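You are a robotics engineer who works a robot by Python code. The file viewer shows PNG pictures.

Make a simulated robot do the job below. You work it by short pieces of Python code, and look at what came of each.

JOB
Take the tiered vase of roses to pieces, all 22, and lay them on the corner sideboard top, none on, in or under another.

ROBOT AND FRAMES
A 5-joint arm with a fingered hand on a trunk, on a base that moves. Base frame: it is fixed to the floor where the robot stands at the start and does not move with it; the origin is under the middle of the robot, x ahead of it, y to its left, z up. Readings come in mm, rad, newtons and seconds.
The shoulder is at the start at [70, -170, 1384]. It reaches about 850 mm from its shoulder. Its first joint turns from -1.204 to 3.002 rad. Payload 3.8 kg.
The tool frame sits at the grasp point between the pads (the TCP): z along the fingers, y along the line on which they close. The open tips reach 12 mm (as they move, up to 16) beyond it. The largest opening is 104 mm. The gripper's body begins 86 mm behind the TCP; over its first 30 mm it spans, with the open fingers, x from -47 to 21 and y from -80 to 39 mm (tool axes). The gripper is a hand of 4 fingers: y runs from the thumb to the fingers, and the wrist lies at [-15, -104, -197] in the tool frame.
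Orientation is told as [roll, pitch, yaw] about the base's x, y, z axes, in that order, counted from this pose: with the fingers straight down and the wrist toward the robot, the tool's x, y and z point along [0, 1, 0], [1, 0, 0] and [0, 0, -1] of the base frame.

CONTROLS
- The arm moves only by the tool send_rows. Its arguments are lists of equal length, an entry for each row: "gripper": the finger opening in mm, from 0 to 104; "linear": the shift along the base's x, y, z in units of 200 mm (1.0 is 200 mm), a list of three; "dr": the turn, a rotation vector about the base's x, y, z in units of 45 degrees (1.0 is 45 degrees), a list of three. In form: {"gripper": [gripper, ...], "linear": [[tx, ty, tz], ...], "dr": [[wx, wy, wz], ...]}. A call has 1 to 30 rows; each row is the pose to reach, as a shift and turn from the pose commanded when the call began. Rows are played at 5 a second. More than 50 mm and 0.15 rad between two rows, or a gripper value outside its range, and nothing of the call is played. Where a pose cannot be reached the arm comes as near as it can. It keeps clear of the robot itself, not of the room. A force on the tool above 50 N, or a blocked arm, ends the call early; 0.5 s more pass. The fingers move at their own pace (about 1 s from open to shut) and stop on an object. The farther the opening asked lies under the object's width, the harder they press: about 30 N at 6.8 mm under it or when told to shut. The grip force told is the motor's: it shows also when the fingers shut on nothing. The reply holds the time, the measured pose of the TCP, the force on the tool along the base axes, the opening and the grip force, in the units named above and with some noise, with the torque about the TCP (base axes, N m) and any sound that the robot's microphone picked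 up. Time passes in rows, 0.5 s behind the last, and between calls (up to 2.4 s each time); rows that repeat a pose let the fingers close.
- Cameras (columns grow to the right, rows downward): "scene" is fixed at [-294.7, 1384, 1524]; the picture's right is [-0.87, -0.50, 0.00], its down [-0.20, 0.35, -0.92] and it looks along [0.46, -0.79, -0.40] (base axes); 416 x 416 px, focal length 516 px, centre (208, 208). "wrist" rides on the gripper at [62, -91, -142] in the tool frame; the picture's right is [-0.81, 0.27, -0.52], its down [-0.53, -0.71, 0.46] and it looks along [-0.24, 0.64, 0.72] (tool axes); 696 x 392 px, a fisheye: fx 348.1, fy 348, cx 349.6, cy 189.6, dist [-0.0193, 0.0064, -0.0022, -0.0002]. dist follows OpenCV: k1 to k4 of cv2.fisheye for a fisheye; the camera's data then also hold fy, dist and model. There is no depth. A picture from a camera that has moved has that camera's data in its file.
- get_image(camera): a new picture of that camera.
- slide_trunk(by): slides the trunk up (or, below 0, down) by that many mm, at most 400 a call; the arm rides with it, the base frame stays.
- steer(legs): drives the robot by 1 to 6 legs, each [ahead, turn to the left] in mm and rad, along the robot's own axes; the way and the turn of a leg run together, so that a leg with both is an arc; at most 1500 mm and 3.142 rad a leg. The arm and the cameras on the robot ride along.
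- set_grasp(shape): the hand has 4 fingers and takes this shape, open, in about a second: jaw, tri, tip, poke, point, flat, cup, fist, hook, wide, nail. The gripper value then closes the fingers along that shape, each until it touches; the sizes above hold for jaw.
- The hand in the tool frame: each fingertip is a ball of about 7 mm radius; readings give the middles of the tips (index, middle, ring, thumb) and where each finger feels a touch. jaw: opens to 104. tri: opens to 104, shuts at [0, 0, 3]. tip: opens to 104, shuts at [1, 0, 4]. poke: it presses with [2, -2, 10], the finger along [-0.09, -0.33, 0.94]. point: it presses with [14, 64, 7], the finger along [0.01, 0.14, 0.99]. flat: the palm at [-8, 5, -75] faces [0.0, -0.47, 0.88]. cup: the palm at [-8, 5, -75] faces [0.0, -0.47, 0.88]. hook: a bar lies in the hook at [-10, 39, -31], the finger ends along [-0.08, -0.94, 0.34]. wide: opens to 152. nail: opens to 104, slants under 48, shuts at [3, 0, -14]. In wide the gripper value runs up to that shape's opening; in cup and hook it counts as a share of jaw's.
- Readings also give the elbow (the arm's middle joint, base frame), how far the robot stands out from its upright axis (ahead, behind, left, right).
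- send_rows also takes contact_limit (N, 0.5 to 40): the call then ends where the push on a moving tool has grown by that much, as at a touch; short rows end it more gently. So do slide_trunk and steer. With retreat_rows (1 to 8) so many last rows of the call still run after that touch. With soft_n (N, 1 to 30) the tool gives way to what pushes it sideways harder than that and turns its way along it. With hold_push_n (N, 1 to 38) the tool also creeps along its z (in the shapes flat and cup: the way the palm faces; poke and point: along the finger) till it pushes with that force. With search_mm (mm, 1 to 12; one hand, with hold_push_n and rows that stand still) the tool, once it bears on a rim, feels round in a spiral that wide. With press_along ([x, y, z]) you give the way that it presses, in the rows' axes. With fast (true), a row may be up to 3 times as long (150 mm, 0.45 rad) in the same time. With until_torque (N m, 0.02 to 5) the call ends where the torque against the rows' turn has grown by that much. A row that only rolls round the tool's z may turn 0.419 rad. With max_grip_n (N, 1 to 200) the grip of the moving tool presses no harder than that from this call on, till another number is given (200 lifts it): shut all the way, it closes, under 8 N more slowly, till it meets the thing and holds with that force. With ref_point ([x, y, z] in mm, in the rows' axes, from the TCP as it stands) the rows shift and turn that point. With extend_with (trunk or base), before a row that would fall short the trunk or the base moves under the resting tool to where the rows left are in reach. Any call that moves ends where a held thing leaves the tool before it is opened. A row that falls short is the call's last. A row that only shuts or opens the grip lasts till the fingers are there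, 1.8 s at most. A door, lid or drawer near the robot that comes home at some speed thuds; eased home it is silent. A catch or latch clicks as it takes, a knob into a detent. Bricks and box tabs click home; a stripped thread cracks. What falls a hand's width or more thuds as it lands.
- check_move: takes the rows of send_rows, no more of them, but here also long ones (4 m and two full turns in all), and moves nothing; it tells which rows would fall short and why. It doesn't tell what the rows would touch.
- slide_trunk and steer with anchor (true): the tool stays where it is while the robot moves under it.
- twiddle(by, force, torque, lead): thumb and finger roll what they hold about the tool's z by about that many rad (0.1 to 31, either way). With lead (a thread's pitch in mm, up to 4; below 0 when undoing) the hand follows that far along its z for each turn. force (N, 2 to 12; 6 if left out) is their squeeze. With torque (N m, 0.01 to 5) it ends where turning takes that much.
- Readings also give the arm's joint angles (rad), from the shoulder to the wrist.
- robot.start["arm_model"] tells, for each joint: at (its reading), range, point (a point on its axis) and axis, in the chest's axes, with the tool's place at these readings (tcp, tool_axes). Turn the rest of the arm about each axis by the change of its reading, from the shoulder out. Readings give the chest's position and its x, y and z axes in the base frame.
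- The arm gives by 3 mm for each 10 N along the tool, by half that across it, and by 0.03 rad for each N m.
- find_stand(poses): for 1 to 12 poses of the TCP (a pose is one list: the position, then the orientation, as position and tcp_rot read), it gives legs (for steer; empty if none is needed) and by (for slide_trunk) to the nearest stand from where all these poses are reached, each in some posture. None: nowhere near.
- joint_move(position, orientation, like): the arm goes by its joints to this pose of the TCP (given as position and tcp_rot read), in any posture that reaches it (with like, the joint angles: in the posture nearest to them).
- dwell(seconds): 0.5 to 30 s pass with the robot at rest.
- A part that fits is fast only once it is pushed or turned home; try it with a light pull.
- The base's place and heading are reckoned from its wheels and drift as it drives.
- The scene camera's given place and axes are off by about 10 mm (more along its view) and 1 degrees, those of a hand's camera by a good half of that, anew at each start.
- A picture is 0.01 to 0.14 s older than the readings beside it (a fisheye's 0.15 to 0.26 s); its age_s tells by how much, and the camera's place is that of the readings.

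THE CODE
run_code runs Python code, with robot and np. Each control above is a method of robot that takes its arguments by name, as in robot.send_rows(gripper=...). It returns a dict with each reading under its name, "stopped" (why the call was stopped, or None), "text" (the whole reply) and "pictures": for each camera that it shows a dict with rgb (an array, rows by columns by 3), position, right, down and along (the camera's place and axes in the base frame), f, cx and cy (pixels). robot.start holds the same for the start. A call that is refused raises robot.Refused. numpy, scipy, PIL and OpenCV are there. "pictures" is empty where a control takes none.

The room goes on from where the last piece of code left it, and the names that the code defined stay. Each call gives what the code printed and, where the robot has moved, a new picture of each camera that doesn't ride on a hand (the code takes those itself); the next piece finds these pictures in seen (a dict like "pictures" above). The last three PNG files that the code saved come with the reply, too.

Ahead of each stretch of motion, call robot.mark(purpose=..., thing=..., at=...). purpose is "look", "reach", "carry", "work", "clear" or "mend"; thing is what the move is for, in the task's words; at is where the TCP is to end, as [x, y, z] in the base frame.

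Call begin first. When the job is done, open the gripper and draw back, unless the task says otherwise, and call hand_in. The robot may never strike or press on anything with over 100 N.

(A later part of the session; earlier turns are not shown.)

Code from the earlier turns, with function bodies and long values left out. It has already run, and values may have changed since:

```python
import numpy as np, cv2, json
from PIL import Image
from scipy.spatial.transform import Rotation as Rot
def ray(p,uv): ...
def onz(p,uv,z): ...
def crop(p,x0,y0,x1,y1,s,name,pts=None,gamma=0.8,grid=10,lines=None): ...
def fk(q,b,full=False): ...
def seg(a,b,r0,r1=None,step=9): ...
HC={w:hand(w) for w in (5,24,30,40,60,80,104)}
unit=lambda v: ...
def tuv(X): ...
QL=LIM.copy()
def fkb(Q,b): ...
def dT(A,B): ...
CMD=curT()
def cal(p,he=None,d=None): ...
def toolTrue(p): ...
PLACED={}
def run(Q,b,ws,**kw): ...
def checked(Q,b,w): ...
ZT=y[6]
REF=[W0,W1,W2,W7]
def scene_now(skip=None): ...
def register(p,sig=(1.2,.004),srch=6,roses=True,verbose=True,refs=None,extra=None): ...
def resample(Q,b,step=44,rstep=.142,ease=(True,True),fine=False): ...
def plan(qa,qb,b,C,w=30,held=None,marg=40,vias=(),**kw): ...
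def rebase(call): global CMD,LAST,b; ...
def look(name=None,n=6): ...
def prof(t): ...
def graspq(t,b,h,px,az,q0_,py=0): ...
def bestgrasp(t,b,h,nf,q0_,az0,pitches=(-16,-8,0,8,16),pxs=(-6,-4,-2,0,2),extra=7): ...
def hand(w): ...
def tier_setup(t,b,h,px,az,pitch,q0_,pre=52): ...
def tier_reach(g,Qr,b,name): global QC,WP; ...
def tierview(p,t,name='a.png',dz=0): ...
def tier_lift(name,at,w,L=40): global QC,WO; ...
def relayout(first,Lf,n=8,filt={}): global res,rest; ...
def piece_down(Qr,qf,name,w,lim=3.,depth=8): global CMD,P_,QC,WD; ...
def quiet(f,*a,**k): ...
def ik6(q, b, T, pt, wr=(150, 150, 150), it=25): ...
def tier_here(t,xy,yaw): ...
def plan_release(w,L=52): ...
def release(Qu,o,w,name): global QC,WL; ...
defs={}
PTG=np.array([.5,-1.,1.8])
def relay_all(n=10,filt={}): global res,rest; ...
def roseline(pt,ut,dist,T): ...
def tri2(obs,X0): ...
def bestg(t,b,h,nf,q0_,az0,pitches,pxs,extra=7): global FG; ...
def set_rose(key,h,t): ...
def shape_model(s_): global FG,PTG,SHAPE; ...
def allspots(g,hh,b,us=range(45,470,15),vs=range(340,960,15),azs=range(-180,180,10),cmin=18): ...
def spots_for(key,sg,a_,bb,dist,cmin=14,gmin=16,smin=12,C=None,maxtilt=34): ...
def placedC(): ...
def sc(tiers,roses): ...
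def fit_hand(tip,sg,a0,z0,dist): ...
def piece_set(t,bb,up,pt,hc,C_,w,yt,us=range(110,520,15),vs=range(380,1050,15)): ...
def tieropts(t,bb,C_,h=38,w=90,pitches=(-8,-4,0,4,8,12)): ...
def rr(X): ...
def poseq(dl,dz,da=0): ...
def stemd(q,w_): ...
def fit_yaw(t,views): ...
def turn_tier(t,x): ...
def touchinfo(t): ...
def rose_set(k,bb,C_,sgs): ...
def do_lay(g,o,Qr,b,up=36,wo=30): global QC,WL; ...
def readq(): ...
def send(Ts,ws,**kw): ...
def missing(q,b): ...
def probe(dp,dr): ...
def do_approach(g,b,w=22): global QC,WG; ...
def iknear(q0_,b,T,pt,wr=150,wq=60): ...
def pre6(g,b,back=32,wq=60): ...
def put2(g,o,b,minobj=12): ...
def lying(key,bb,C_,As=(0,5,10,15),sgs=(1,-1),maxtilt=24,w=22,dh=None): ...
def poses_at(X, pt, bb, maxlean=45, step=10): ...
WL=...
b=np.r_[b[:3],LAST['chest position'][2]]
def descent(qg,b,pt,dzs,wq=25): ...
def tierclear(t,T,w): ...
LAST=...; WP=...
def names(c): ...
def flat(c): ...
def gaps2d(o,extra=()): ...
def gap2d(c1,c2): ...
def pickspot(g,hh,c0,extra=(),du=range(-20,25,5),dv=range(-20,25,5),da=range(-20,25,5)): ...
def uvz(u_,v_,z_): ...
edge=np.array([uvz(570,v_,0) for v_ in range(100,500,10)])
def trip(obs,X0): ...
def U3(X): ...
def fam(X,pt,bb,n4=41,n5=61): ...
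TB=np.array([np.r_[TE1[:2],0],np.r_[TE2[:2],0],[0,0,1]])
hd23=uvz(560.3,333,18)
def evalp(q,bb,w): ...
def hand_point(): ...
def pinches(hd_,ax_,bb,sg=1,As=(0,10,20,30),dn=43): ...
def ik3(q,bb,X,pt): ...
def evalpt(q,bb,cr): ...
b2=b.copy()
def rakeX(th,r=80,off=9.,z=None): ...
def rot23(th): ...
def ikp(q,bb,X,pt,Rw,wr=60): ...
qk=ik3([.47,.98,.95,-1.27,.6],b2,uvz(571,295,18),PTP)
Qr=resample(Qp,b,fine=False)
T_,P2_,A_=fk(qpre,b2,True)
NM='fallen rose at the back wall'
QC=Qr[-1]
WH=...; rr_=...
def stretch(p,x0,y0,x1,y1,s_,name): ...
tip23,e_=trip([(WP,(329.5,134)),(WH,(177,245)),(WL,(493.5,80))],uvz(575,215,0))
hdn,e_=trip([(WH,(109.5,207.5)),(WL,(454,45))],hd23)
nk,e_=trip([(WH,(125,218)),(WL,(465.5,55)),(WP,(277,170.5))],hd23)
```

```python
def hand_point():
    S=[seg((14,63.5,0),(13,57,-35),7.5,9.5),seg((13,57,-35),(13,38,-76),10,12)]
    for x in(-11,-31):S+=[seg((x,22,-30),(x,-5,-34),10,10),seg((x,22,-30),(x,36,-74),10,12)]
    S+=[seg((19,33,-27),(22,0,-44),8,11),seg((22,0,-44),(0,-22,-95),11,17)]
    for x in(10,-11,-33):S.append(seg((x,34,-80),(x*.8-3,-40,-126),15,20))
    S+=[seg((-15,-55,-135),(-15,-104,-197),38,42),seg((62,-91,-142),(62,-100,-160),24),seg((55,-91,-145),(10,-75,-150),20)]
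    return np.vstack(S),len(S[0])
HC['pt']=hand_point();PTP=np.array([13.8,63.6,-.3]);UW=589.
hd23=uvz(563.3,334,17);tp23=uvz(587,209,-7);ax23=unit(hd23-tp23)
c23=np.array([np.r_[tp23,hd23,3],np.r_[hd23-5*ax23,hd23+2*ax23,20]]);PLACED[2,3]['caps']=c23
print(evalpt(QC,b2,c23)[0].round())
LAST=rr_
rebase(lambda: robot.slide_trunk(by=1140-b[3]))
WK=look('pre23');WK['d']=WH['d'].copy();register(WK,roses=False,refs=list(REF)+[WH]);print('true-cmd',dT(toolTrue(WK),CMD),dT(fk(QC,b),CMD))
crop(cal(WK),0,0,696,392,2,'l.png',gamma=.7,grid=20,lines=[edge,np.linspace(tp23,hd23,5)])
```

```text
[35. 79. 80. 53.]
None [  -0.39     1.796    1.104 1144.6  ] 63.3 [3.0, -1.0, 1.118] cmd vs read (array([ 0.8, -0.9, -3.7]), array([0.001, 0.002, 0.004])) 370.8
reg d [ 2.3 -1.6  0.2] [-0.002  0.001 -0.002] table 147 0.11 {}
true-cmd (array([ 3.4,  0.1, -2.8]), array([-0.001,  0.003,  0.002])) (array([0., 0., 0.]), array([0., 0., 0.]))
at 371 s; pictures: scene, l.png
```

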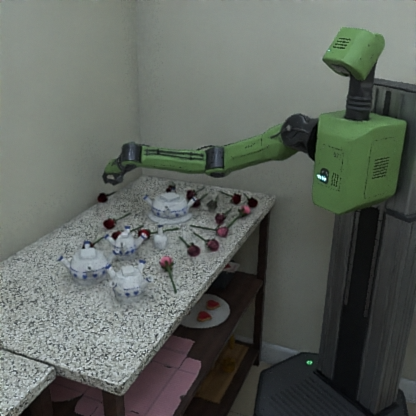

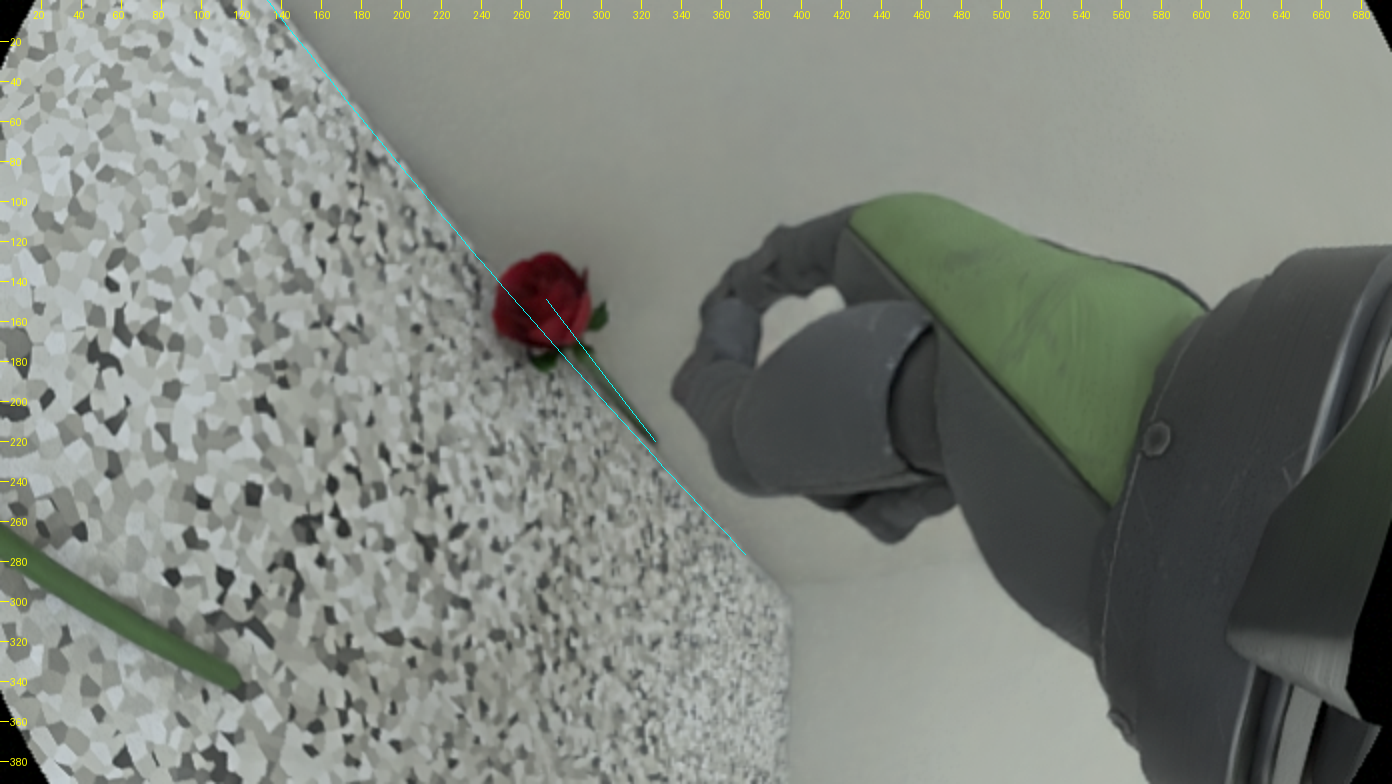

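```python
print(LAST['text']);print(rr_['text'])
im_=robot.get_image(camera='wrist');print(im_['text'])
Image.fromarray(im_['pictures']['wrist']['rgb']).resize((1392,784)).save('l.png')
```

```text
time: 370.8
position: [835.5, 28.6, 872.0]
tcp_rot: [-0.57, -0.157, -0.013]
force: [0.3, 0.4, -0.2]
torque: [0.0, 0.01, 0.0]
gripper_width: 96.4
gripper_force: 0.0
shape: point
fingertips: [[13.9, 63.3, 0.3], [-10.1, -6.6, -57.6], [-24.3, -9.7, -62.7], [18.5, 31.3, -26.5]]
joint angles: [0.405, 1.031, 0.0, 1.166, 0.0, -1.478, 0.581]
elbow: [489.1, -55.2, 998.2]
trunk travel left (down, up): [-593.0, 347.0]
robot x, y, heading: [3.0, -1.0, 1.118]
stands out: [490.0, 272.0, 309.0, 801.0]
chest position: [0.8, -0.3, 1144.6]
chest axes: [[0.4403, 0.8979, 0.0002], [-0.8979, 0.4403, 0.0], [0.0, -0.0002, 1.0]]
time: 367.5
position: [836.6, 28.1, 1111.6]
tcp_rot: [-0.572, -0.157, -0.01]
force: [0.5, 0.0, -0.5]
torque: [-0.02, 0.0, 0.02]
gripper_width: 0.0
gripper_force: 0.1
shape: point
fingertips: [[13.8, 63.8, -0.6], [-10.4, -8.8, -52.0], [-26.1, -10.9, -57.2], [19.0, 32.7, -27.0]]
joint angles: [0.405, 1.031, 0.0, 1.166, 0.0, -1.478, 0.581]
elbow: [489.3, -53.1, 1233.1]
trunk travel left (down, up): [-833.0, 107.0]
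robot x, y, heading: [3.0, -1.0, 1.118]
stands out: [490.0, 272.0, 309.0, 803.0]
chest position: [1.1, -0.2, 1380.4]
chest axes: [[0.4403, 0.8979, 0.0001], [-0.8979, 0.4403, 0.0002], [0.0002, -0.0001, 1.0]]
taken
at 371 s; pictures: l.png
```

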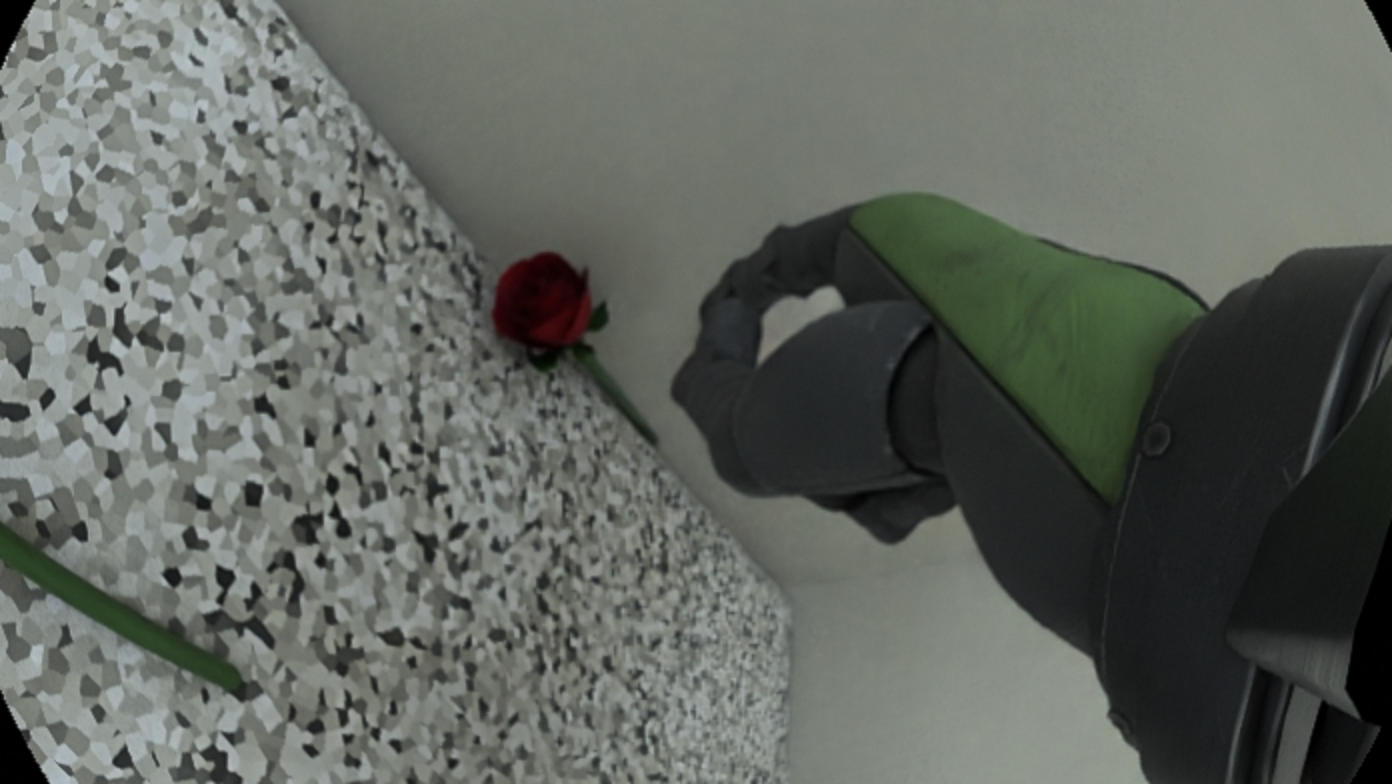

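```python
b=b2.copy();b[3]=1140.4;CMD=fk(QC,b);print('true-cmd',dT(toolTrue(WK),CMD))
crop(cal(WK),235,115,345,235,8,'a.png',gamma=.7,grid=10,lines=[edge])
tip23,e_=trip([(WP,(329.5,134)),(WH,(177,245)),(WK,(326.5,220.5))],uvz(575,215,0));print('tip',U3(tip23),e_)
hdn,e_=trip([(WH,(109.5,207.5)),(WL,(454,45)),(WK,(271,149.5))],hd23);print('head',U3(hdn),e_)
nk,e_=trip([(WH,(125,218)),(WL,(465.5,55)),(WP,(277,170.5)),(WK,(290,175))],hd23);print('neck',U3(nk),e_)
print([U3(np.ravel(onz(cal(WK),np.array(uv,float),ZT))) for uv in[(236,123),(316,214),(372,272)]])
c_=cal(WK);o_=tuv(c_['position'])[0]
for uv in[(400,290.5),(440,286.5),(480,281.5)]:
    d=TB@np.ravel(ray(c_,np.array(uv,float)));print([round(o_[0]+(v_-o_[1])*d[0]/d[1],1) for v_ in(0,-10,-20)])
```

```text
true-cmd (array([1.7, 2.9, 1.4]), array([-0.001,  0.003,  0.003]))
tip [588.6 207.   -9.6] [-0.6 -0.3  0.3  1.  -0.4 -0.3]
head [563.4 334.1  15.6] [-0.2 -0.6  0.4  0.3 -0.   0.2]
neck [562.9 308.3  15.1] [-0.1  1.7  1.1 -0.3  1.8 -0.1 -0.7 -2.2]
[array([571.8, 360.2,   0. ]), array([572. , 241.6,   0. ]), array([575.7, 102.3,   0. ])]
[np.float64(589.1), np.float64(593.2), np.float64(597.3)]
[np.float64(586.9), np.float64(591.0), np.float64(595.0)]
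[np.float64(584.8), np.float64(588.8), np.float64(592.8)]
at 371 s; pictures: a.png
```

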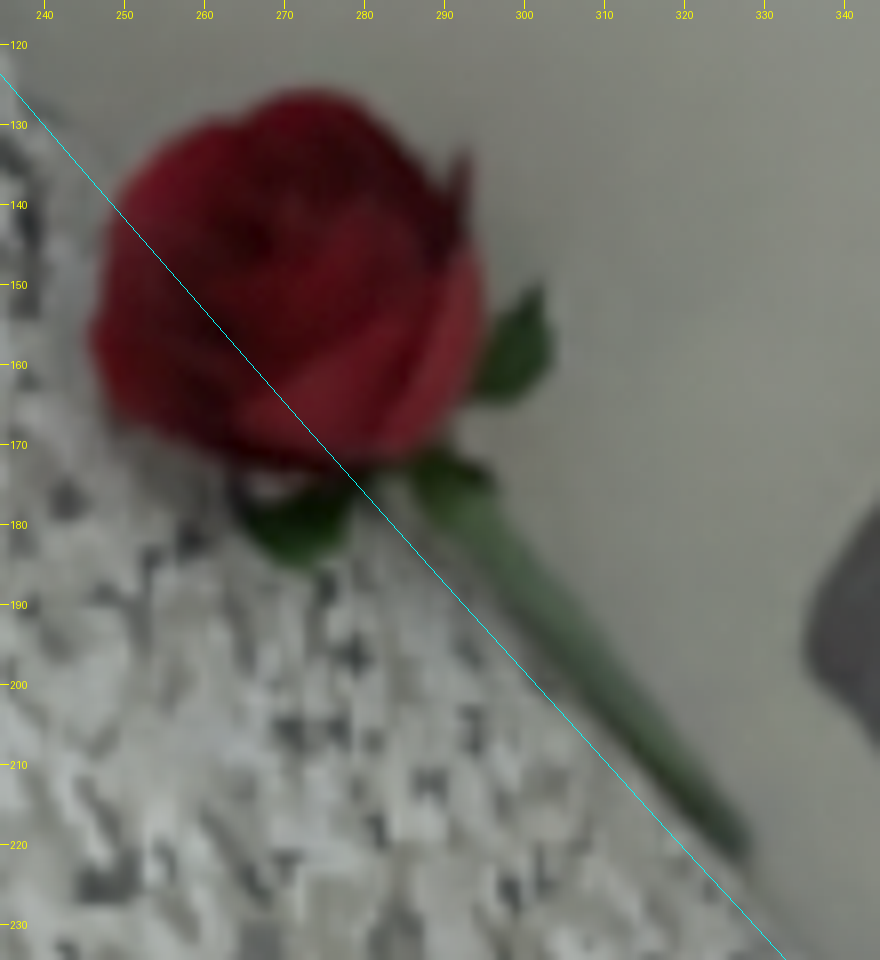

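```python
def hand_point():
    S=[seg((14,63.5,0),(13,57,-35),7.3,9.5),seg((13,57,-35),(13,38,-76),10,12)]
    for x in(-11,-29):S+=[seg((x,22,-30),(x,-5,-36),10,10),seg((x,22,-30),(x,36,-74),10,12)]
    S+=[seg((19,32,-27),(21,10,-22),8,10),seg((21,10,-22),(14,-14,-45),10,12),seg((14,-14,-45),(0,-22,-95),12,17)]
    for x in(10,-11,-33):S.append(seg((x,34,-80),(x*.8-3,-40,-126),15,20))
    S+=[seg((-15,-55,-135),(-15,-104,-197),38,42),seg((62,-91,-142),(62,-100,-160),24),seg((55,-91,-145),(10,-75,-150),20)]
    return np.vstack(S),1
HC['pt']=hand_point();UW=591.
hd23=uvz(563.4,334,16.5);tp23=uvz(588.3,207.5,-9);ax23=unit(hd23-tp23)
c23=np.array([np.r_[tp23,hd23,3],np.r_[hd23-5*ax23,hd23+2*ax23,19]]);PLACED[2,3]['caps']=c23
RR=86
print(U3(rakeX(0,RR,10.5,11)),[U3(rakeX(t_,RR,10,11)) for t_ in(20,25,30)])
FAM={}
for th in(0,20,25,30):
    X_=rakeX(th,RR,10.5 if th==0 else 10,11.5);cr=rot23(th)
    Q=fam(X_,PTP,b,n4=81,n5=81);Q=Q[fkb(Q,b)[0][:,2,2]<-.8];E_=np.array([evalpt(q,b,cr[1:])[0] for q in Q])
    sa=np.min(E_+[6,0,-14,6],1);FAM[th]=(Q,E_,sa);print(th)
    for i in np.argsort(-sa)[:5]:
        T_=fk(Q[i],b);print('   ',Q[i].round(2),E_[i].round(),'z',(TB@T_[:3,2]).round(2),'y',(TB@T_[:3,1]).round(2))
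for th in(20,25,30):
    hd_=tp23+Rot.from_rotvec([0,0,np.radians(th)]).apply(hd23-tp23);tq=tp23+[0,0,8];ax_=unit(hd_-tq)
    print(th,U3(hd_),['a%d t%d %s %s'%(a_,tl,q.round(2),np.round(evalp(q,b,20)[:3])) for tl,a_,q in pinches(hd_,ax_,b,1,(20,30,35,40),dn=41)])
```

```text
[582.  293.9  11. ] [array([552.4, 286.3,  11. ]), array([545.7, 282.9,  11. ]), array([539.3, 278.8,  11. ])]
0
    [ 0.29  1.02  1.01 -1.12  0.59] [ 5.  5. 35. -2.] z [ 0.17 -0.56 -0.81] y [0.98 0.02 0.2 ]
    [ 0.67  0.96  0.7  -1.22  0.3 ] [ 3. 13. 76. -2.] z [-0.07 -0.52 -0.85] y [ 1.   -0.08 -0.03]
    [ 0.41  1.    0.93 -1.17  0.44] [ 4.  9. 45. -2.] z [ 0.09 -0.58 -0.81] y [0.99 0.01 0.11]
    [ 0.28  1.02  1.01 -1.12  0.66] [ 5.  4. 35. -2.] z [ 0.18 -0.53 -0.83] y [ 0.97 -0.03  0.23]
    [ 0.4   1.    0.94 -1.17  0.52] [ 4.  8. 47. -3.] z [ 0.1  -0.55 -0.83] y [ 0.99 -0.03  0.14]
20
    [-0.92  1.65  0.84  0.29  1.84] [35. 14. 53. 10.] z [ 0.21 -0.11 -0.97] y [0.83 0.55 0.12]
    [-0.93  1.66  0.84  0.29  1.77] [35. 14. 52. 10.] z [ 0.24 -0.15 -0.96] y [0.79 0.6  0.1 ]
    [-0.94  1.67  0.84  0.29  1.7 ] [35. 14. 51.  9.] z [ 0.27 -0.2  -0.94] y [0.76 0.65 0.08]
    [-0.95  1.68  0.83  0.29  1.62] [36. 14. 51.  8.] z [ 0.3  -0.24 -0.92] y [0.72 0.69 0.05]
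    [-0.96  1.69  0.83  0.29  1.55] [36. 14. 52.  7.] z [ 0.33 -0.27 -0.9 ] y [0.68 0.74 0.03]
25
    [-1.    1.69  0.78  0.44  2.21] [40. 15. 79. 12.] z [ 0.03  0.06 -1.  ] y [0.93 0.36 0.05]
    [-0.99  1.68  0.79  0.44  2.29] [40. 15. 83. 12.] z [ 0.01  0.12 -0.99] y [0.95 0.29 0.05]
    [-0.94  1.65  0.81  0.39  1.99] [41. 15. 63. 11.] z [ 0.12 -0.02 -0.99] y [0.88 0.47 0.1 ]
    [-0.97  1.66  0.8   0.44  2.36] [39. 15. 85. 12.] z [-0.    0.18 -0.98] y [0.97 0.23 0.04]
    [-0.92  1.64  0.81  0.39  2.07] [40. 15. 65. 12.] z [ 0.1   0.04 -0.99] y [0.91 0.41 0.11]
30
    [-1.08  1.74  0.71  0.54  2.14] [41. 15. 84. 11.] z [ 0.   -0.05 -1.  ] y [ 0.89  0.46 -0.02]
    [-1.07  1.73  0.72  0.54  2.21] [43. 15. 87. 11.] z [-0.02  0.   -1.  ] y [ 0.91  0.4  -0.02]
    [-1.05  1.71  0.73  0.54  2.29] [45. 15. 90. 11.] z [-0.04  0.06 -1.  ] y [ 0.94  0.34 -0.02]
    [-1.04  1.7   0.74  0.54  2.36] [45. 15. 94. 11.] z [-0.06  0.13 -0.99] y [ 0.96  0.28 -0.02]
    [-1.    1.68  0.75  0.49  2.07] [45. 15. 74. 11.] z [ 0.05 -0.01 -1.  ] y [0.88 0.47 0.04]
20 [521.6 317.9  16.5] ['a40 t23 [-0.25  1.27  1.11 -0.42  1.01] [16. -4. -0.]', 'a35 t25 [-0.31  1.3   1.08 -0.32  1.14] [15. -5.  9.]', 'a30 t26 [-0.34  1.33  1.04 -0.2   1.24] [14. -5. 16.]', 'a20 t28 [-0.33  1.32  0.92  0.05  1.34] [11. -5. 31.]']
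25 [512.3 311.6  16.5] ['a40 t21 [-0.4   1.36  1.12 -0.31  1.12] [21. -4.  4.]', 'a35 t22 [-0.44  1.38  1.07 -0.2   1.23] [19. -4. 13.]', 'a30 t23 [-0.45  1.39  1.02 -0.08  1.3 ] [17. -4. 22.]', 'a20 t27 [-0.36  1.33  0.87  0.19  1.33] [15. -5. 24.]']
30 [503.5 304.6  16.5] ['a40 t2 [-1.06  1.81  0.99 -0.02  1.68] [15. -2. 38.]', 'a35 t17 [-0.56  1.46  1.04 -0.06  1.29] [22. -3. 20.]', 'a30 t20 [-0.52  1.43  0.98  0.06  1.31] [21. -3. 21.]', 'a20 t27 [-0.36  1.33  0.8   0.33  1.29] [21. -5. 21.]']
at 371 s; pictures: none, as the robot has not moved
```

```python
def fam(X,pt,bb,n4=41,n5=61,sds=([.3,.6,1.],),r4=(-1.95,1.95),r5=(-2.95,2.95)):
    q4,q5=np.meshgrid(np.linspace(*r4,n4),np.linspace(*r5,n5));out=[]
    for sd in sds:
        Q=np.c_[np.tile(sd,(q4.size,1)),q4.ravel(),q5.ravel()]
        for i in range(50):
            R,p,P,A=fkb(Q,bb);Y=R@pt+p;e=X-Y;en=np.linalg.norm(e,axis=1)
            Jt=np.cross(A[:,:3],Y[:,None]-P[:,:3]);dq=np.linalg.solve(Jt@Jt.transpose(0,2,1)+(2+10*en)[:,None,None]*np.eye(3),Jt@e[...,None])[...,0]
            dq*=np.minimum(1,.4/np.maximum(np.abs(dq).max(1),1e-9))[:,None];Q[:,:3]=np.clip(Q[:,:3]+dq,QL[:3,0]+.03,QL[:3,1]-.03)
        out.append(Q[en<.5])
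    return np.vstack(out)
for th,RR in((0,79),(12,76),(22,74),(28,74)):
    X_=rakeX(th,RR,10.,11.);cr=rot23(th)
    Q=fam(X_,PTP,b,n4=41,n5=41,r4=(-1.9,-.6),r5=(-.2,1.8));Q=Q[fkb(Q,b)[0][:,2,2]<-.78];E_=np.array([evalpt(q,b,cr[1:])[0] for q in Q])
    sa=np.min(E_+[6,0,-14,6],1);FAM[th]=(Q,E_,sa);print(th,U3(X_))
    for i in np.argsort(-sa)[:4]:
        T_=fk(Q[i],b);print('   ',Q[i].round(2),E_[i].round(),'z',(TB@T_[:3,2]).round(2),'y',(TB@T_[:3,1]).round(2))
def pinchfam(hd_,ax_,bb,dn=40,w=24):
    Q=fam(hd_-ax_*dn,PTG,bb,n4=61,n5=41,sds=([.3,.6,1.],[-.8,1.6,.9]),r4=(-1.2,1.2),r5=(.2,2.6));R=fkb(Q,bb)[0];ut_=np.einsum('nji,j->ni',R,ax_)
    a_=np.degrees(np.arctan2(-ut_[:,2],ut_[:,0]));sd=np.degrees(np.arcsin(ut_[:,1]));tl=np.degrees(np.arcsin(R[:,2,1]));out=[]
    for i in np.where((a_>-8)&(a_<36)&(np.abs(sd)<20)&(np.abs(tl)<26))[0]:
        e_=np.array(evalp(Q[i],bb,w)[:3])
        out.append((-.5*max(a_[i]-10,0)-.5*abs(sd[i]-3)-.5*abs(tl[i])-2*max(0,12-e_[0])-3*max(0,-e_[1])-1.5*max(0,20-e_[2]),Q[i],a_[i],sd[i],tl[i],e_))
    out.sort(key=lambda x:-x[0]);return out
for th in(22,28,35):
    hd_=tp23+Rot.from_rotvec([0,0,np.radians(th)]).apply(hd23-tp23);ax_=unit(hd_-tp23-[0,0,8]);print(th)
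    for x_ in pinchfam(hd_,ax_,b)[:4]:print('  %.0f'%x_[0],x_[1].round(2),'a %.0f side %.0f tilt %.0f'%x_[2:5],x_[5].round())
```

```text
0 [582.9 286.9  11. ]
    [ 0.54  0.99  0.81 -1.18  0.25] [ 3. 12. 51.  3.] z [ 0.01 -0.62 -0.79] y [ 1.    0.03 -0.  ]
    [ 0.39  1.01  0.92 -1.15  0.4 ] [ 4.  8. 38.  3.] z [ 0.1  -0.62 -0.78] y [0.99 0.04 0.09]
    [ 0.52  0.99  0.82 -1.18  0.3 ] [ 3. 12. 51.  2.] z [ 0.02 -0.61 -0.8 ] y [1.   0.01 0.02]
    [ 0.69  0.97  0.66 -1.18  0.1 ] [ 2. 12. 63.  4.] z [-0.06 -0.61 -0.79] y [ 0.99  0.04 -0.1 ]
12 [567.6 281.3  11. ]
    [ 0.47  0.99  0.89 -1.28  0.35] [17. 12. 47. -4.] z [-0.02 -0.62 -0.79] y [ 1.   -0.04  0.01]
    [ 0.2   1.05  1.09 -1.18  0.65] [19.  3. 21. -5.] z [ 0.16 -0.6  -0.78] y [0.98 0.   0.2 ]
    [ 0.46  0.99  0.91 -1.28  0.4 ] [17. 12. 48. -5.] z [-0.01 -0.6  -0.8 ] y [ 1.   -0.07  0.03]
    [ 0.19  1.05  1.1  -1.18  0.7 ] [19.  2. 24. -5.] z [ 0.17 -0.57 -0.8 ] y [ 0.97 -0.03  0.22]
22 [556.2 274.9  11. ]
    [ 0.55  0.93  0.84 -1.38  1.65] [31. 14. 57. -9.] z [ 0.27  0.01 -0.96] y [ 0.44 -0.89  0.11]
    [ 0.59  0.93  0.8  -1.38  1.7 ] [ 31.  14.  61. -10.] z [ 0.28  0.05 -0.96] y [ 0.39 -0.92  0.07]
    [ 0.53  0.94  0.86 -1.38  1.6 ] [ 31.  14.  54. -10.] z [ 0.25 -0.01 -0.97] y [ 0.49 -0.86  0.14]
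    [ 0.09  1.07  1.18 -1.22  0.8 ] [ 31.   0.  10. -10.] z [ 0.19 -0.58 -0.79] y [ 0.97 -0.04  0.26]
28 [549.4 271.2  11. ]
    [ 0.62  0.94  0.78 -1.44  1.25] [36. 14. 69. -9.] z [ 0.02 -0.11 -0.99] y [ 0.64 -0.76  0.1 ]
    [ 0.63  0.94  0.77 -1.44  1.2 ] [35. 14. 72. -9.] z [-0.   -0.12 -0.99] y [ 0.66 -0.75  0.09]
    [ 0.45  0.95  0.94 -1.41  1.5 ] [ 37.  13.  45. -10.] z [ 0.2  -0.1  -0.98] y [ 0.57 -0.8   0.19]
    [ 0.47  0.95  0.93 -1.41  1.55] [ 37.  14.  46. -11.] z [ 0.22 -0.07 -0.97] y [ 0.54 -0.83  0.18]
22
  -37 [-0.39  1.35  0.98 -0.04  1.34] a 25 side 2 tilt 26 [13. -5. 26.]
  -37 [-0.39  1.35  0.98 -0.04  1.34] a 25 side 2 tilt 26 [13. -5. 26.]
  -37 [-0.39  1.36  1.   -0.08  1.34] a 26 side 2 tilt 26 [14. -5. 24.]
  -37 [-0.39  1.36  1.   -0.08  1.34] a 26 side 2 tilt 26 [14. -5. 24.]
28
  -33 [-0.49  1.42  0.98  0.04  1.34] a 28 side 2 tilt 22 [19. -4. 24.]
  -33 [-0.49  1.42  0.98  0.04  1.34] a 28 side 2 tilt 22 [19. -4. 24.]
  -33 [-0.48  1.4   0.96  0.08  1.34] a 27 side 3 tilt 22 [19. -4. 23.]
  -33 [-0.48  1.4   0.96  0.08  1.34] a 27 side 3 tilt 22 [19. -4. 23.]
35
  -25 [-0.67  1.53  0.99  0.08  1.34] a 34 side 2 tilt 13 [25. -2. 22.]
  -25 [-0.67  1.53  0.99  0.08  1.34] a 34 side 2 tilt 13 [25. -2. 22.]
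  -26 [-0.69  1.55  1.01  0.04  1.4 ] a 34 side -0 tilt 13 [24. -2. 25.]
  -26 [-0.69  1.55  1.01  0.04  1.4 ] a 34 side -0 tilt 13 [24. -2. 25.]
at 371 s; pictures: none, as the robot has not moved
```

```python
for th,RR in((0,84),(12,82),(24,82),(35,82)):
    X_=rakeX(th,RR,10.,11.);cr=rot23(th)
    Q=fam(X_,PTP,b,n4=51,n5=51,r4=(-.8,1.),r5=(.6,2.9),sds=([-.8,1.6,.9],));Q=Q[fkb(Q,b)[0][:,2,2]<-.78];E_=np.array([evalpt(q,b,cr[1:])[0] for q in Q])
    sa=np.min(E_+[6,0,-14,4],1);FAM[th]=(Q,E_,sa);print(th,U3(X_),len(Q))
    for i in np.argsort(-sa)[:5]:
        T_=fk(Q[i],b);print('   ',Q[i].round(2),E_[i].round(),'z',(TB@T_[:3,2]).round(2),'y',(TB@T_[:3,1]).round(2))
T_,P2_,A_=fk(Q[np.argmax(sa)],b,True);print([U3(x) for x in P2_],QL)
```

```text
Traceback (most recent call last):
  File "code260", line 4, in <module>
    sa=np.min(E_+[6,0,-14,4],1);FAM[th]=(Q,E_,sa);print(th,U3(X_),len(Q))
              ~~^~~~~~~~~~~~
ValueError: operands could not be broadcast together with shapes (0,) (4,)
at 371 s; pictures: none, as the robot has not moved
```

```python
print(QL.T)
for th,RR in((0,84),(8,82),(16,82),(24,82),(35,82)):
    X_=rakeX(th,RR,10.,11.);cr=rot23(th)
    Q=fam(X_,PTP,b,n4=51,n5=51,r4=(-1.,1.2),r5=(-.5,2.95),sds=([-.8,1.6,.9],));Q=Q[fkb(Q,b)[0][:,2,2]<-.7];print(th,U3(X_),len(Q))
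    if not len(Q):continue
    E_=np.array([evalpt(q,b,cr[1:])[0] for q in Q])
    sa=np.min(E_+[6,0,-14,4],1);FAM[th]=(Q,E_,sa)
    for i in np.argsort(-sa)[:4]:
        T_=fk(Q[i],b);print('   ',Q[i].round(2),E_[i].round(),'z',(TB@T_[:3,2]).round(2),'y',(TB@T_[:3,1]).round(2))
```

```text
[[-1.112 -0.361  0.25  -1.967 -2.962]
 [ 2.927  2.526  2.473  1.967  2.962]]
0 [581.9 291.8  11. ] 4
    [-1.08  1.79  1.01 -0.21  1.64] [ 8.  9. 33.  5.] z [ 0.46 -0.47 -0.75] y [0.76 0.65 0.06]
    [-1.08  1.79  1.01 -0.21  1.57] [ 8. 10. 32.  4.] z [ 0.48 -0.49 -0.72] y [0.73 0.68 0.03]
    [-1.08  1.8   0.99 -0.16  1.5 ] [ 8. 11. 33.  4.] z [ 0.5 -0.5 -0.7] y [ 0.7   0.72 -0.02]
    [-1.08  1.79  1.03 -0.25  1.57] [ 8. 10. 30.  3.] z [ 0.49 -0.5  -0.71] y [0.74 0.67 0.04]
8 [570.9 288.2  11. ] 371
    [-1.07  1.75  0.87  0.19  2.4 ] [16. 14. 73. 16.] z [ 0.11  0.03 -0.99] y [0.97 0.2  0.12]
    [-1.08  1.76  0.87  0.19  2.33] [16. 14. 72. 15.] z [ 0.13 -0.02 -0.99] y [0.96 0.26 0.12]
    [-1.06  1.75  0.88  0.19  2.47] [15. 14. 74. 16.] z [ 0.1   0.08 -0.99] y [0.98 0.14 0.11]
    [-1.08  1.76  0.86  0.19  2.26] [16. 14. 71. 15.] z [ 0.14 -0.06 -0.99] y [0.94 0.31 0.12]
16 [559.8 285.   11. ] 202
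    [-1.08  1.75  0.8   0.36  2.47] [26. 14. 93. 16.] z [ 0.01  0.1  -0.99] y [0.98 0.19 0.03]
    [-1.05  1.73  0.81  0.32  2.26] [26. 14. 80. 15.] z [ 0.08 -0.   -1.  ] y [0.94 0.32 0.07]
    [-1.04  1.73  0.82  0.32  2.33] [26. 14. 84. 16.] z [ 0.06  0.05 -1.  ] y [0.96 0.26 0.07]
    [-1.06  1.74  0.81  0.32  2.19] [26. 14. 77. 15.] z [ 0.09 -0.05 -0.99] y [0.92 0.38 0.07]
24 [549.3 280.3  11. ] 154
    [-1.08  1.74  0.75  0.45  2.19] [36. 15. 83. 15.] z [ 0.03 -0.05 -1.  ] y [0.91 0.41 0.01]
    [-1.07  1.74  0.75  0.45  2.26] [36. 14. 86. 14.] z [ 0.01  0.01 -1.  ] y [0.94 0.35 0.01]
    [-1.06  1.73  0.76  0.45  2.33] [36. 14. 89. 14.] z [-0.01  0.06 -1.  ] y [0.95 0.3  0.01]
    [-1.05  1.72  0.77  0.45  2.4 ] [36. 14. 93. 14.] z [-0.02  0.11 -0.99] y [0.97 0.24 0.01]
35 [536.1 271.5  11. ] 144
    [-1.08  1.72  0.7   0.58  2.33] [47. 14. 96. 11.] z [-0.08  0.07 -0.99] y [ 0.94  0.32 -0.05]
    [-1.05  1.7   0.71  0.54  2.05] [44. 14. 79. 12.] z [ 0.03 -0.06 -1.  ] y [ 0.87  0.5  -0.01]
    [-1.06  1.72  0.7   0.54  1.98] [43. 14. 78. 12.] z [ 0.05 -0.11 -0.99] y [ 0.83  0.55 -0.02]
    [-1.07  1.73  0.7   0.54  1.92] [42. 14. 77. 13.] z [ 0.08 -0.16 -0.98] y [ 0.8   0.6  -0.03]
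at 371 s; pictures: none, as the robot has not moved
```

```python
for h in(1125,1110,1090):
  bb=b.copy();bb[3]=h;print('h',h)
  for th,RR in((0,86),(18,84),(32,84)):
    X_=rakeX(th,RR,10.,11.);cr=rot23(th)
    Q=fam(X_,PTP,bb,n4=41,n5=31,r4=(-.6,1.),r5=(1.2,2.9),sds=([-.8,1.6,.9],));Q=Q[fkb(Q,bb)[0][:,2,2]<-.8]
    if not len(Q):print(th,'none');continue
    E_=np.array([evalpt(q,bb,cr[1:])[0] for q in Q])
    sa=np.min(E_+[6,0,-14,2],1)-20*np.maximum(-.95-Q[:,0],0)
    for i in np.argsort(-sa)[:2]:
        T_=fk(Q[i],bb);print('  ',th,Q[i].round(2),E_[i].round(),'z',(TB@T_[:3,2]).round(2),'y',(TB@T_[:3,1]).round(2))
  for th in(28,35):
    hd_=tp23+Rot.from_rotvec([0,0,np.radians(th)]).apply(hd23-tp23);ax_=unit(hd_-tp23-[0,0,8])
    for x_ in pinchfam(hd_,ax_,bb)[:3:2]:print('  pinch',th,'%.0f'%x_[0],x_[1].round(2),'a %.0f side %.0f tilt %.0f'%x_[2:5],x_[5].round())
```

```text
h 1125
   0 [-0.95  1.7   0.96  0.04  2.56] [ 6. 13. 62. 13.] z [ 0.19  0.21 -0.96] y [ 0.98 -0.02  0.19]
   0 [-0.96  1.7   0.96  0.04  2.5 ] [ 6. 12. 60. 13.] z [ 0.2   0.17 -0.97] y [0.98 0.03 0.21]
   18 [-0.93  1.67  0.78  0.4   2.05] [30. 14. 67. 13.] z [ 0.12  0.01 -0.99] y [0.89 0.44 0.12]
   18 [-0.94  1.67  0.78  0.4   1.99] [30. 14. 66. 13.] z [ 0.14 -0.03 -0.99] y [0.87 0.48 0.11]
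   32 [-1.07  1.73  0.65  0.64  2.16] [40. 14. 90. 13.] z [-0.03 -0.01 -1.  ] y [ 0.89  0.46 -0.04]
   32 [-1.08  1.74  0.64  0.64  2.11] [39. 14. 89. 13.] z [-0.01 -0.06 -1.  ] y [ 0.86  0.5  -0.04]
  pinch 28 -18 [-0.9   1.72  0.96  0.08  1.64] a 33 side 5 tilt 8 [12. -0. 46.]
  pinch 28 -18 [-0.9   1.72  0.97  0.08  1.58] a 35 side 7 tilt 7 [14. -0. 44.]
  pinch 35 -14 [-1.06  1.81  0.81  0.32  1.88] a 26 side -6 tilt 2 [12. -0. 70.]
  pinch 35 -14 [-1.04  1.8   0.82  0.32  1.76] a 29 side -1 tilt 1 [14. -1. 63.]
h 1110
   0 [-0.89  1.67  0.87  0.2   2.33] [ 6. 12. 72. 13.] z [ 0.18  0.16 -0.97] y [0.97 0.16 0.2 ]
   0 [-0.88  1.66  0.88  0.2   2.39] [ 6. 13. 74. 14.] z [ 0.17  0.2  -0.96] y [0.97 0.11 0.19]
   18 [-0.95  1.69  0.71  0.52  2.11] [30. 14. 77. 14.] z [ 0.08  0.04 -1.  ] y [0.9  0.44 0.09]
   18 [-0.94  1.68  0.72  0.52  2.16] [30. 14. 79. 15.] z [ 0.06  0.09 -0.99] y [0.92 0.39 0.09]
   32 [-0.71  1.52  0.68  0.6   1.6 ] [49.  9. 53. 12.] z [ 0.26  0.05 -0.97] y [0.72 0.66 0.22]
   32 [-0.69  1.49  0.68  0.64  2.11] [48.  8. 49. 13.] z [ 0.07  0.35 -0.93] y [0.93 0.31 0.19]
  pinch 28 -17 [-0.87  1.72  0.87  0.28  1.58] a 30 side 10 tilt 7 [12. -0. 51.]
  pinch 28 -19 [-0.85  1.7   0.88  0.28  1.52] a 31 side 12 tilt 7 [13. -0. 47.]
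  pinch 35 -11 [-0.9   1.72  0.81  0.4   1.64] a 26 side 2 tilt 5 [16.  1. 57.]
  pinch 35 -12 [-0.94  1.74  0.79  0.4   1.76] a 24 side -2 tilt 5 [14.  1. 64.]
h 1090
   0 [-0.93  1.73  0.74  0.36  1.71] [ 7. 12. 62. 10.] z [ 0.32 -0.2  -0.92] y [0.74 0.66 0.12]
   0 [-0.92  1.72  0.74  0.36  1.77] [ 7. 12. 63. 10.] z [ 0.3  -0.17 -0.94] y [0.77 0.63 0.13]
   18 [-0.98  1.73  0.62  0.64  1.99] [26. 14. 81. 14.] z [ 0.09 -0.04 -0.99] y [0.83 0.56 0.06]
   18 [-0.97  1.72  0.62  0.68  2.39] [28. 14. 96. 16.] z [-0.05  0.2  -0.98] y [0.96 0.29 0.01]
   32 [-0.66  1.5   0.62  0.72  1.94] [48.  9. 50. 15.] z [ 0.12  0.3  -0.95] y [0.86 0.44 0.25]
   32 [-0.69  1.55  0.62  0.68  1.2 ] [43.  9. 31.  9.] z [ 0.45 -0.08 -0.89] y [0.46 0.87 0.16]
  pinch 28 -19 [-0.9   1.76  0.76  0.48  1.52] a 30 side 17 tilt 3 [13. -0. 59.]
  pinch 28 -21 [-0.8   1.69  0.79  0.44  1.58] a 25 side 12 tilt 9 [11. -1. 56.]
  pinch 35 -8 [-0.97  1.78  0.7   0.56  1.76] a 23 side 1 tilt 2 [12.  1. 71.]
  pinch 35 -10 [-0.92  1.76  0.71  0.56  1.64] a 25 side 6 tilt 3 [15.  0. 65.]
at 371 s; pictures: none, as the robot has not moved
```

```python
def fixpos(q,bb,X,pt,wt=np.ones(5)):
    q=np.array(q,float)
    for i in range(60):
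        T_,P2_,A_=fk(q,bb,True);Y=T_[:3,:3]@pt+T_[:3,3];e=X-Y
        if np.linalg.norm(e)<.01:break
        Jt=np.cross(A_,Y-P2_)*wt[:,None];dq=Jt@np.linalg.solve(Jt.T@Jt+np.eye(3),e)*wt;q+=dq*min(1,.2/np.abs(dq).max())
    return q
def tipX(q,bb,pt=None):
    T_=fk(q,bb);return T_[:3,:3]@(PTP if pt is None else pt)+T_[:3,3]
b3=b.copy();b3[3]=1105.4
qs_=fixpos([-.9,1.68,.85,.22,2.15],b3,rakeX(0,86,10,11),PTP);qe_=fixpos([-.95,1.68,.6,.68,2.0],b3,rakeX(36,84,10,11),PTP)
qpre=fixpos([-.82,1.68,.92,.12,2.15],b3,uvz(576,295,46),PTP)
for q,cr in((qpre,c23),(qs_,c23),(qe_,rot23(36))):
    e_,T_=evalpt(q,b3,cr[1:]);print(q.round(2),U3(tipX(q,b3)),e_.round(),'z',(TB@T_[:3,2]).round(2),'y',(TB@T_[:3,1]).round(2),'right wall',evalp(q,b3,'pt')[3:5])
Xa,Xb=tipX(QC,b),tipX(qpre,b);ss=np.linspace(0,1,31)
Qp=np.array([fixpos(QC+(qpre-QC)*t,b,Xa+(Xb-Xa)*t+np.sin(np.pi*t)*np.array(TB.T@[-14,0,12]),PTP) for t in ss])
Qr=resample(Qp,b,fine=False)
for q in Qr:print(q.round(2),U3(tipX(q,b)),evalpt(q,b,c23)[0].round())
print(checked(Qr,b,104))
```

```text
[-0.63  1.54  0.73  0.48  2.12] [576. 295.  46.] [11. 38. 84. 29.] z [ 0.19  0.34 -0.92] y [0.92 0.25 0.29] right wall (np.float64(247.6380397547618), np.float64(111.79410951780082))
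[-0.89  1.67  0.84  0.23  2.15] [581.5 293.8  11. ] [ 6. 11. 70. 12.] z [ 0.21  0.05 -0.98] y [0.93 0.31 0.21] right wall (np.float64(246.55603525773745), np.float64(148.51645723817904))
[-0.95  1.67  0.61  0.72  2.  ] [533.5 272.   11. ] [44. 14. 83. 13.] z [ 0.02  0.03 -1.  ] y [0.84 0.55 0.04] right wall (np.float64(246.71033899099967), np.float64(101.61293209009784))
[ 0.33  1.06  1.24 -1.48  0.68] [551.2 310.8  75.9] [35. 68. 79. 45.]
[ 0.14  1.12  1.35 -1.41  0.87] [549.1 308.7  81.2] [39. 67. 61. 51.]
[-0.05  1.21  1.43 -1.32  1.03] [548.3 307.   84.8] [41. 65. 37. 55.]
[-0.25  1.32  1.47 -1.22  1.18] [548.4 305.5  87.1] [42. 64. 14. 57.]
[-0.44  1.44  1.49 -1.14  1.34] [549.6 304.   88.6] [41. 61. -4. 58.]
[-0.6   1.54  1.48 -1.09  1.53] [552.4 302.4  89.1] [ 39.  57. -12.  58.]
[-0.62  1.54  1.51 -1.16  1.63] [545.6 299.7  93.6] [45. 59. -5. 65.]
[-0.62  1.54  1.53 -1.19  1.72] [541.4 298.2  96.3] [50. 63.  1. 69.]
[-0.62  1.54  1.43 -0.99  1.73] [561.3 302.8  85.2] [30. 59. -5. 52.]
[-0.62  1.54  1.34 -0.8   1.72] [576.6 306.5  76.6] [14. 54. -2. 39.]
[-0.62  1.54  1.25 -0.61  1.71] [587.6 309.3  70.4] [ 3. 50. 10. 31.]
[-0.62  1.54  1.15 -0.41  1.69] [594.4 311.1  66.5] [-4. 49. 26. 28.]
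[-0.62  1.54  1.06 -0.21  1.68] [596.8 311.7  65.1] [-7. 50. 45. 29.]
[-0.62  1.54  0.97 -0.02  1.66] [594.7 311.3  66.3] [-5. 53. 67. 35.]
[-0.62  1.54  0.87  0.18  1.65] [588.2 309.6  70.1] [ 1. 59. 73. 43.]
[-0.62  1.54  0.78  0.37  1.63] [577.6 306.7  76.2] [11. 67. 81. 48.]
[-0.62  1.54  0.69  0.57  1.62] [562.7 302.5  84.8] [26. 77. 93. 58.]
[-0.61  1.54  0.59  0.76  1.6 ] [543.3 296.9  96.1] [ 42.  89. 111.  74.]
[-0.61  1.54  0.63  0.68  1.64] [552.  298.7  91.4] [ 36.  84. 103.  67.]
[-0.6   1.53  0.66  0.62  1.71] [558.7 299.   88.2] [29. 81. 99. 63.]
[-0.57  1.51  0.67  0.58  1.81] [564.  298.1  86.1] [24. 78. 98. 61.]
[-0.57  1.5   0.69  0.54  1.94] [569.2 296.7  84. ] [ 18.  75. 101.  59.]
[-0.6   1.52  0.72  0.5   2.06] [573.8 295.6  82. ] [ 14.  73. 107.  58.]
[-0.63  1.54  0.73  0.48  2.12] [576. 295.  81.] [ 11.  73. 111.  58.]
True
at 371 s; pictures: scene
```

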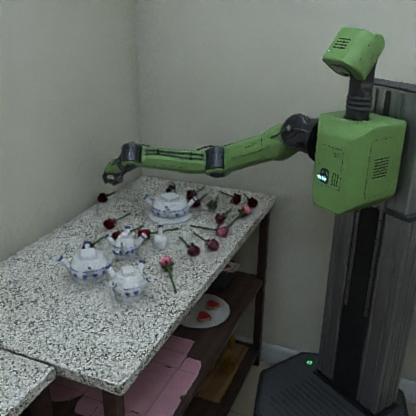

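```python
def envd(S):
    uv=tuv(S);r=S[:,3]
    dt=np.hypot(np.maximum(-uv[:,0],0),np.maximum(S[:,2]-ZT,0))-r+np.minimum(S[:,2]-ZT,0)*(uv[:,0]>0)
    return dt,np.minimum(uv[:,1]-r,589-uv[:,0]-r)
print(defs['mind'][-1][1]); print(defs['plan'][-2][1] if len(defs['plan'])>1 else ''); print(defs['resample'][-1][1])
OFF=np.array([1.,2.7,1.4])
qs_=fixpos([-.9,1.68,.85,.22,2.15],b3,uvz(580.5,294,11)-OFF,PTP)
qv=fixpos(qs_+[.05,-.03,0,.1,0],b,uvz(566,294,60),PTP);print(qs_.round(2),qv.round(2),evalpt(qv,b,c23)[0].round())
Qp=plan(QC,qv,b,scene_now(),w='pt',marg=35)
for q in Qp[::max(1,len(Qp)//20)]:print(q.round(2),U3(tipX(q,b)),evalpt(q,b,c23)[0].round())
```

```text
(qa, qb, b, C, w=30, held=None, marg=40, vias=(), it=40, tilt=None, K=9, n=44, ramp=0.45)
[-0.88  1.66  0.84  0.25  2.15] [-0.77  1.6   0.75  0.48  2.14] [ 21.  61. 104.  40.]
routes [(286, -10), (10, 29), (9, 31), (9, 28), (9, 31)]
[ 0.4   1.03  1.18 -1.49  0.58] [552.5 311.9  72.8] [33. 69. 80. 42.]
[ 0.3   1.05  1.29 -1.46  0.66] [549.3 330.   75.5] [38. 67. 75. 43.]
[ 0.2   1.08  1.38 -1.39  0.74] [547.5 349.3  77.2] [41. 65. 65. 47.]
[ 0.1   1.11  1.45 -1.29  0.82] [546.6 369.3  78.4] [42. 63. 56. 56.]
[ 0.01  1.15  1.49 -1.17  0.9 ] [546.6 388.8  79.2] [43. 61. 48. 67.]
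[-0.07  1.19  1.5  -1.04  0.99] [547.  406.9  79.8] [44. 60. 41. 78.]
[-0.15  1.24  1.49 -0.88  1.08] [547.2 423.1  79.9] [44. 59. 37. 82.]
[-0.22  1.29  1.47 -0.73  1.18] [547.2 436.3  79.5] [44. 58. 34. 81.]
[-0.28  1.34  1.43 -0.57  1.29] [547.  445.4  79.2] [44. 58. 34. 78.]
[-0.33  1.38  1.38 -0.41  1.4 ] [547.1 450.1  79.2] [44. 59. 38. 75.]
[-0.37  1.42  1.32 -0.26  1.5 ] [547.3 450.6  79.7] [43. 61. 35. 70.]
[-0.41  1.45  1.25 -0.12  1.59] [547.4 447.2  80.1] [42. 63. 35. 65.]
[-0.44  1.47  1.18  0.01  1.66] [547.  440.5  80.2] [42. 65. 39. 60.]
[-0.47  1.49  1.12  0.13  1.72] [546.3 431.   80.3] [42. 67. 47. 54.]
[-0.49  1.5   1.05  0.25  1.77] [545.4 419.3  80.8] [43. 69. 58. 50.]
[-0.52  1.52  0.98  0.35  1.81] [544.1 406.1  81.6] [43. 71. 72. 48.]
[-0.54  1.53  0.92  0.44  1.85] [543.  391.7  82.4] [44. 73. 86. 50.]
[-0.57  1.54  0.86  0.52  1.89] [542.8 376.   82.7] [44. 74. 93. 53.]
[-0.6   1.55  0.81  0.57  1.94] [544.3 359.1  81.8] [42. 75. 97. 53.]
[-0.64  1.56  0.77  0.59  1.99] [548.2 341.   79.2] [ 38.  74. 102.  47.]
[-0.68  1.57  0.75  0.57  2.05] [554.3 322.2  73.9] [ 32.  72. 105.  44.]
[-0.74  1.59  0.74  0.52  2.11] [561.9 303.3  65.6] [ 24.  66. 105.  41.]
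at 371 s; pictures: none, as the robot has not moved
```

```python
Qj=np.vstack([Qp[:-1],[fixpos(qv+(qs_-qv)*t,b,tipX(qv,b)+(tipX(qs_,b)-tipX(qv,b))*t,PTP) for t in(0,.25,.5,.75,1)]])
Qr=resample(Qj,b,fine=True)
for q in Qr:print(q.round(2),U3(tipX(q,b)),evalpt(q,b,c23)[0].round(),np.round(evalp(q,b,'pt')[3:5]))
print(checked(Qr,b,104))
```

```text
[ 0.33  1.04  1.26 -1.47  0.64] [550.  324.4  74.8] [36. 68. 77. 42.] [217. 204.]
[ 0.2   1.07  1.38 -1.39  0.73] [547.5 348.4  77.2] [40. 65. 66. 47.] [220. 183.]
[ 0.09  1.11  1.45 -1.28  0.83] [546.6 371.7  78.5] [43. 63. 55. 57.] [224. 165.]
[-0.01  1.16  1.49 -1.14  0.92] [546.7 393.8  79.4] [44. 61. 46. 70.] [229. 148.]
[-0.11  1.21  1.5  -0.97  1.03] [547.1 414.2  79.9] [44. 60. 39. 83.] [233. 135.]
[-0.2   1.27  1.48 -0.78  1.14] [547.2 431.9  79.7] [44. 58. 35. 81.] [238. 126.]
[-0.27  1.33  1.43 -0.59  1.28] [547.  444.6  79.2] [44. 58. 34. 79.] [241. 120.]
[-0.34  1.39  1.37 -0.39  1.42] [547.1 450.5  79.3] [44. 59. 38. 74.] [244. 119.]
[-0.39  1.43  1.29 -0.19  1.55] [547.4 449.4  79.9] [43. 62. 34. 68.] [246. 119.]
[-0.44  1.47  1.19  0.    1.66] [547.  441.   80.2] [42. 65. 38. 60.] [247. 121.]
[-0.48  1.5   1.08  0.2   1.75] [545.8 424.5  80.5] [42. 68. 53. 52.] [247. 122.]
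[-0.53  1.52  0.95  0.4   1.83] [543.5 399.5  82. ] [44. 72. 79. 49.] [248. 124.]
[-0.6   1.55  0.81  0.57  1.94] [544.4 358.6  81.8] [42. 75. 98. 53.] [248. 126.]
[-0.69  1.58  0.74  0.56  2.07] [556.2 317.2  72. ] [ 30.  71. 106.  43.] [248. 121.]
[-0.79  1.61  0.76  0.44  2.14] [568.7 293.2  56.8] [ 18.  58. 101.  38.] [248. 126.]
[-0.85  1.64  0.81  0.32  2.14] [575.7 292.1  48.7] [11. 49. 94. 32.] [247. 141.]
[-0.87  1.66  0.83  0.26  2.15] [578.6 291.6  45.3] [ 9. 45. 92. 30.] [247. 145.]
[-0.88  1.66  0.84  0.25  2.15] [579.2 291.4  44.6] [ 8. 45. 91. 30.] [247. 146.]
True
at 371 s; pictures: scene
```

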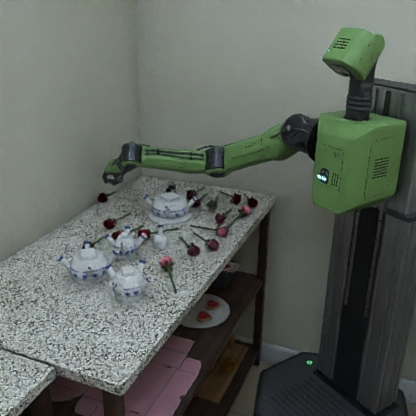

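```python
robot.mark(purpose='mend',thing=NM,at=fk(qs_,b3)[:3,3].round().tolist())
quiet(run,Qr,b,104);print(LAST['stopped'],LAST['joint angles'],LAST['fingertips'])
if not LAST['stopped']:QC=Qr[-1]
WK2=look('pre23b');WK2['d']=WK['d'].copy();register(WK2,roses=False,refs=list(REF)+[WH,WK]);Tt=toolTrue(WK2);print('true-cmd',dT(Tt,CMD),'tip',U3(Tt[:3,:3]@PTP+Tt[:3,3]))
crop(cal(WK2),0,0,696,392,2,'l.png',gamma=.7,grid=20,lines=[edge,np.linspace(tp23,hd23,5)],pts={'aim':uvz(580.5,294,11),'tip':Tt[:3,:3]@PTP+Tt[:3,3]})
```

```text
pos [877.6, -16.6, 831.2] err [-2.3  2.3 -1.3] [ 0.001 -0.     0.007] F [0.4, 0.2, -0.2] w 96.4 0.1 chest 1140.2 t 374.8
["joints allow a turn about the tool's z of: [0.0, 0.0]"]

None [-0.871, 1.655, 0.0, 0.834, 0.0, 0.257, 2.133] [[14.4, 62.5, 0.0], [-10.1, -6.6, -57.6], [-24.3, -9.7, -62.7], [18.5, 31.3, -26.5]]
reg d [ 1.1 -1.2  0.1] [-0.002  0.     0.001] table 151 0.14 {}
true-cmd (array([-1. ,  2. , -0.9]), array([ 0.   , -0.003,  0.007])) tip [578.1 294.   43.8]
at 375 s; pictures: scene, l.png
```

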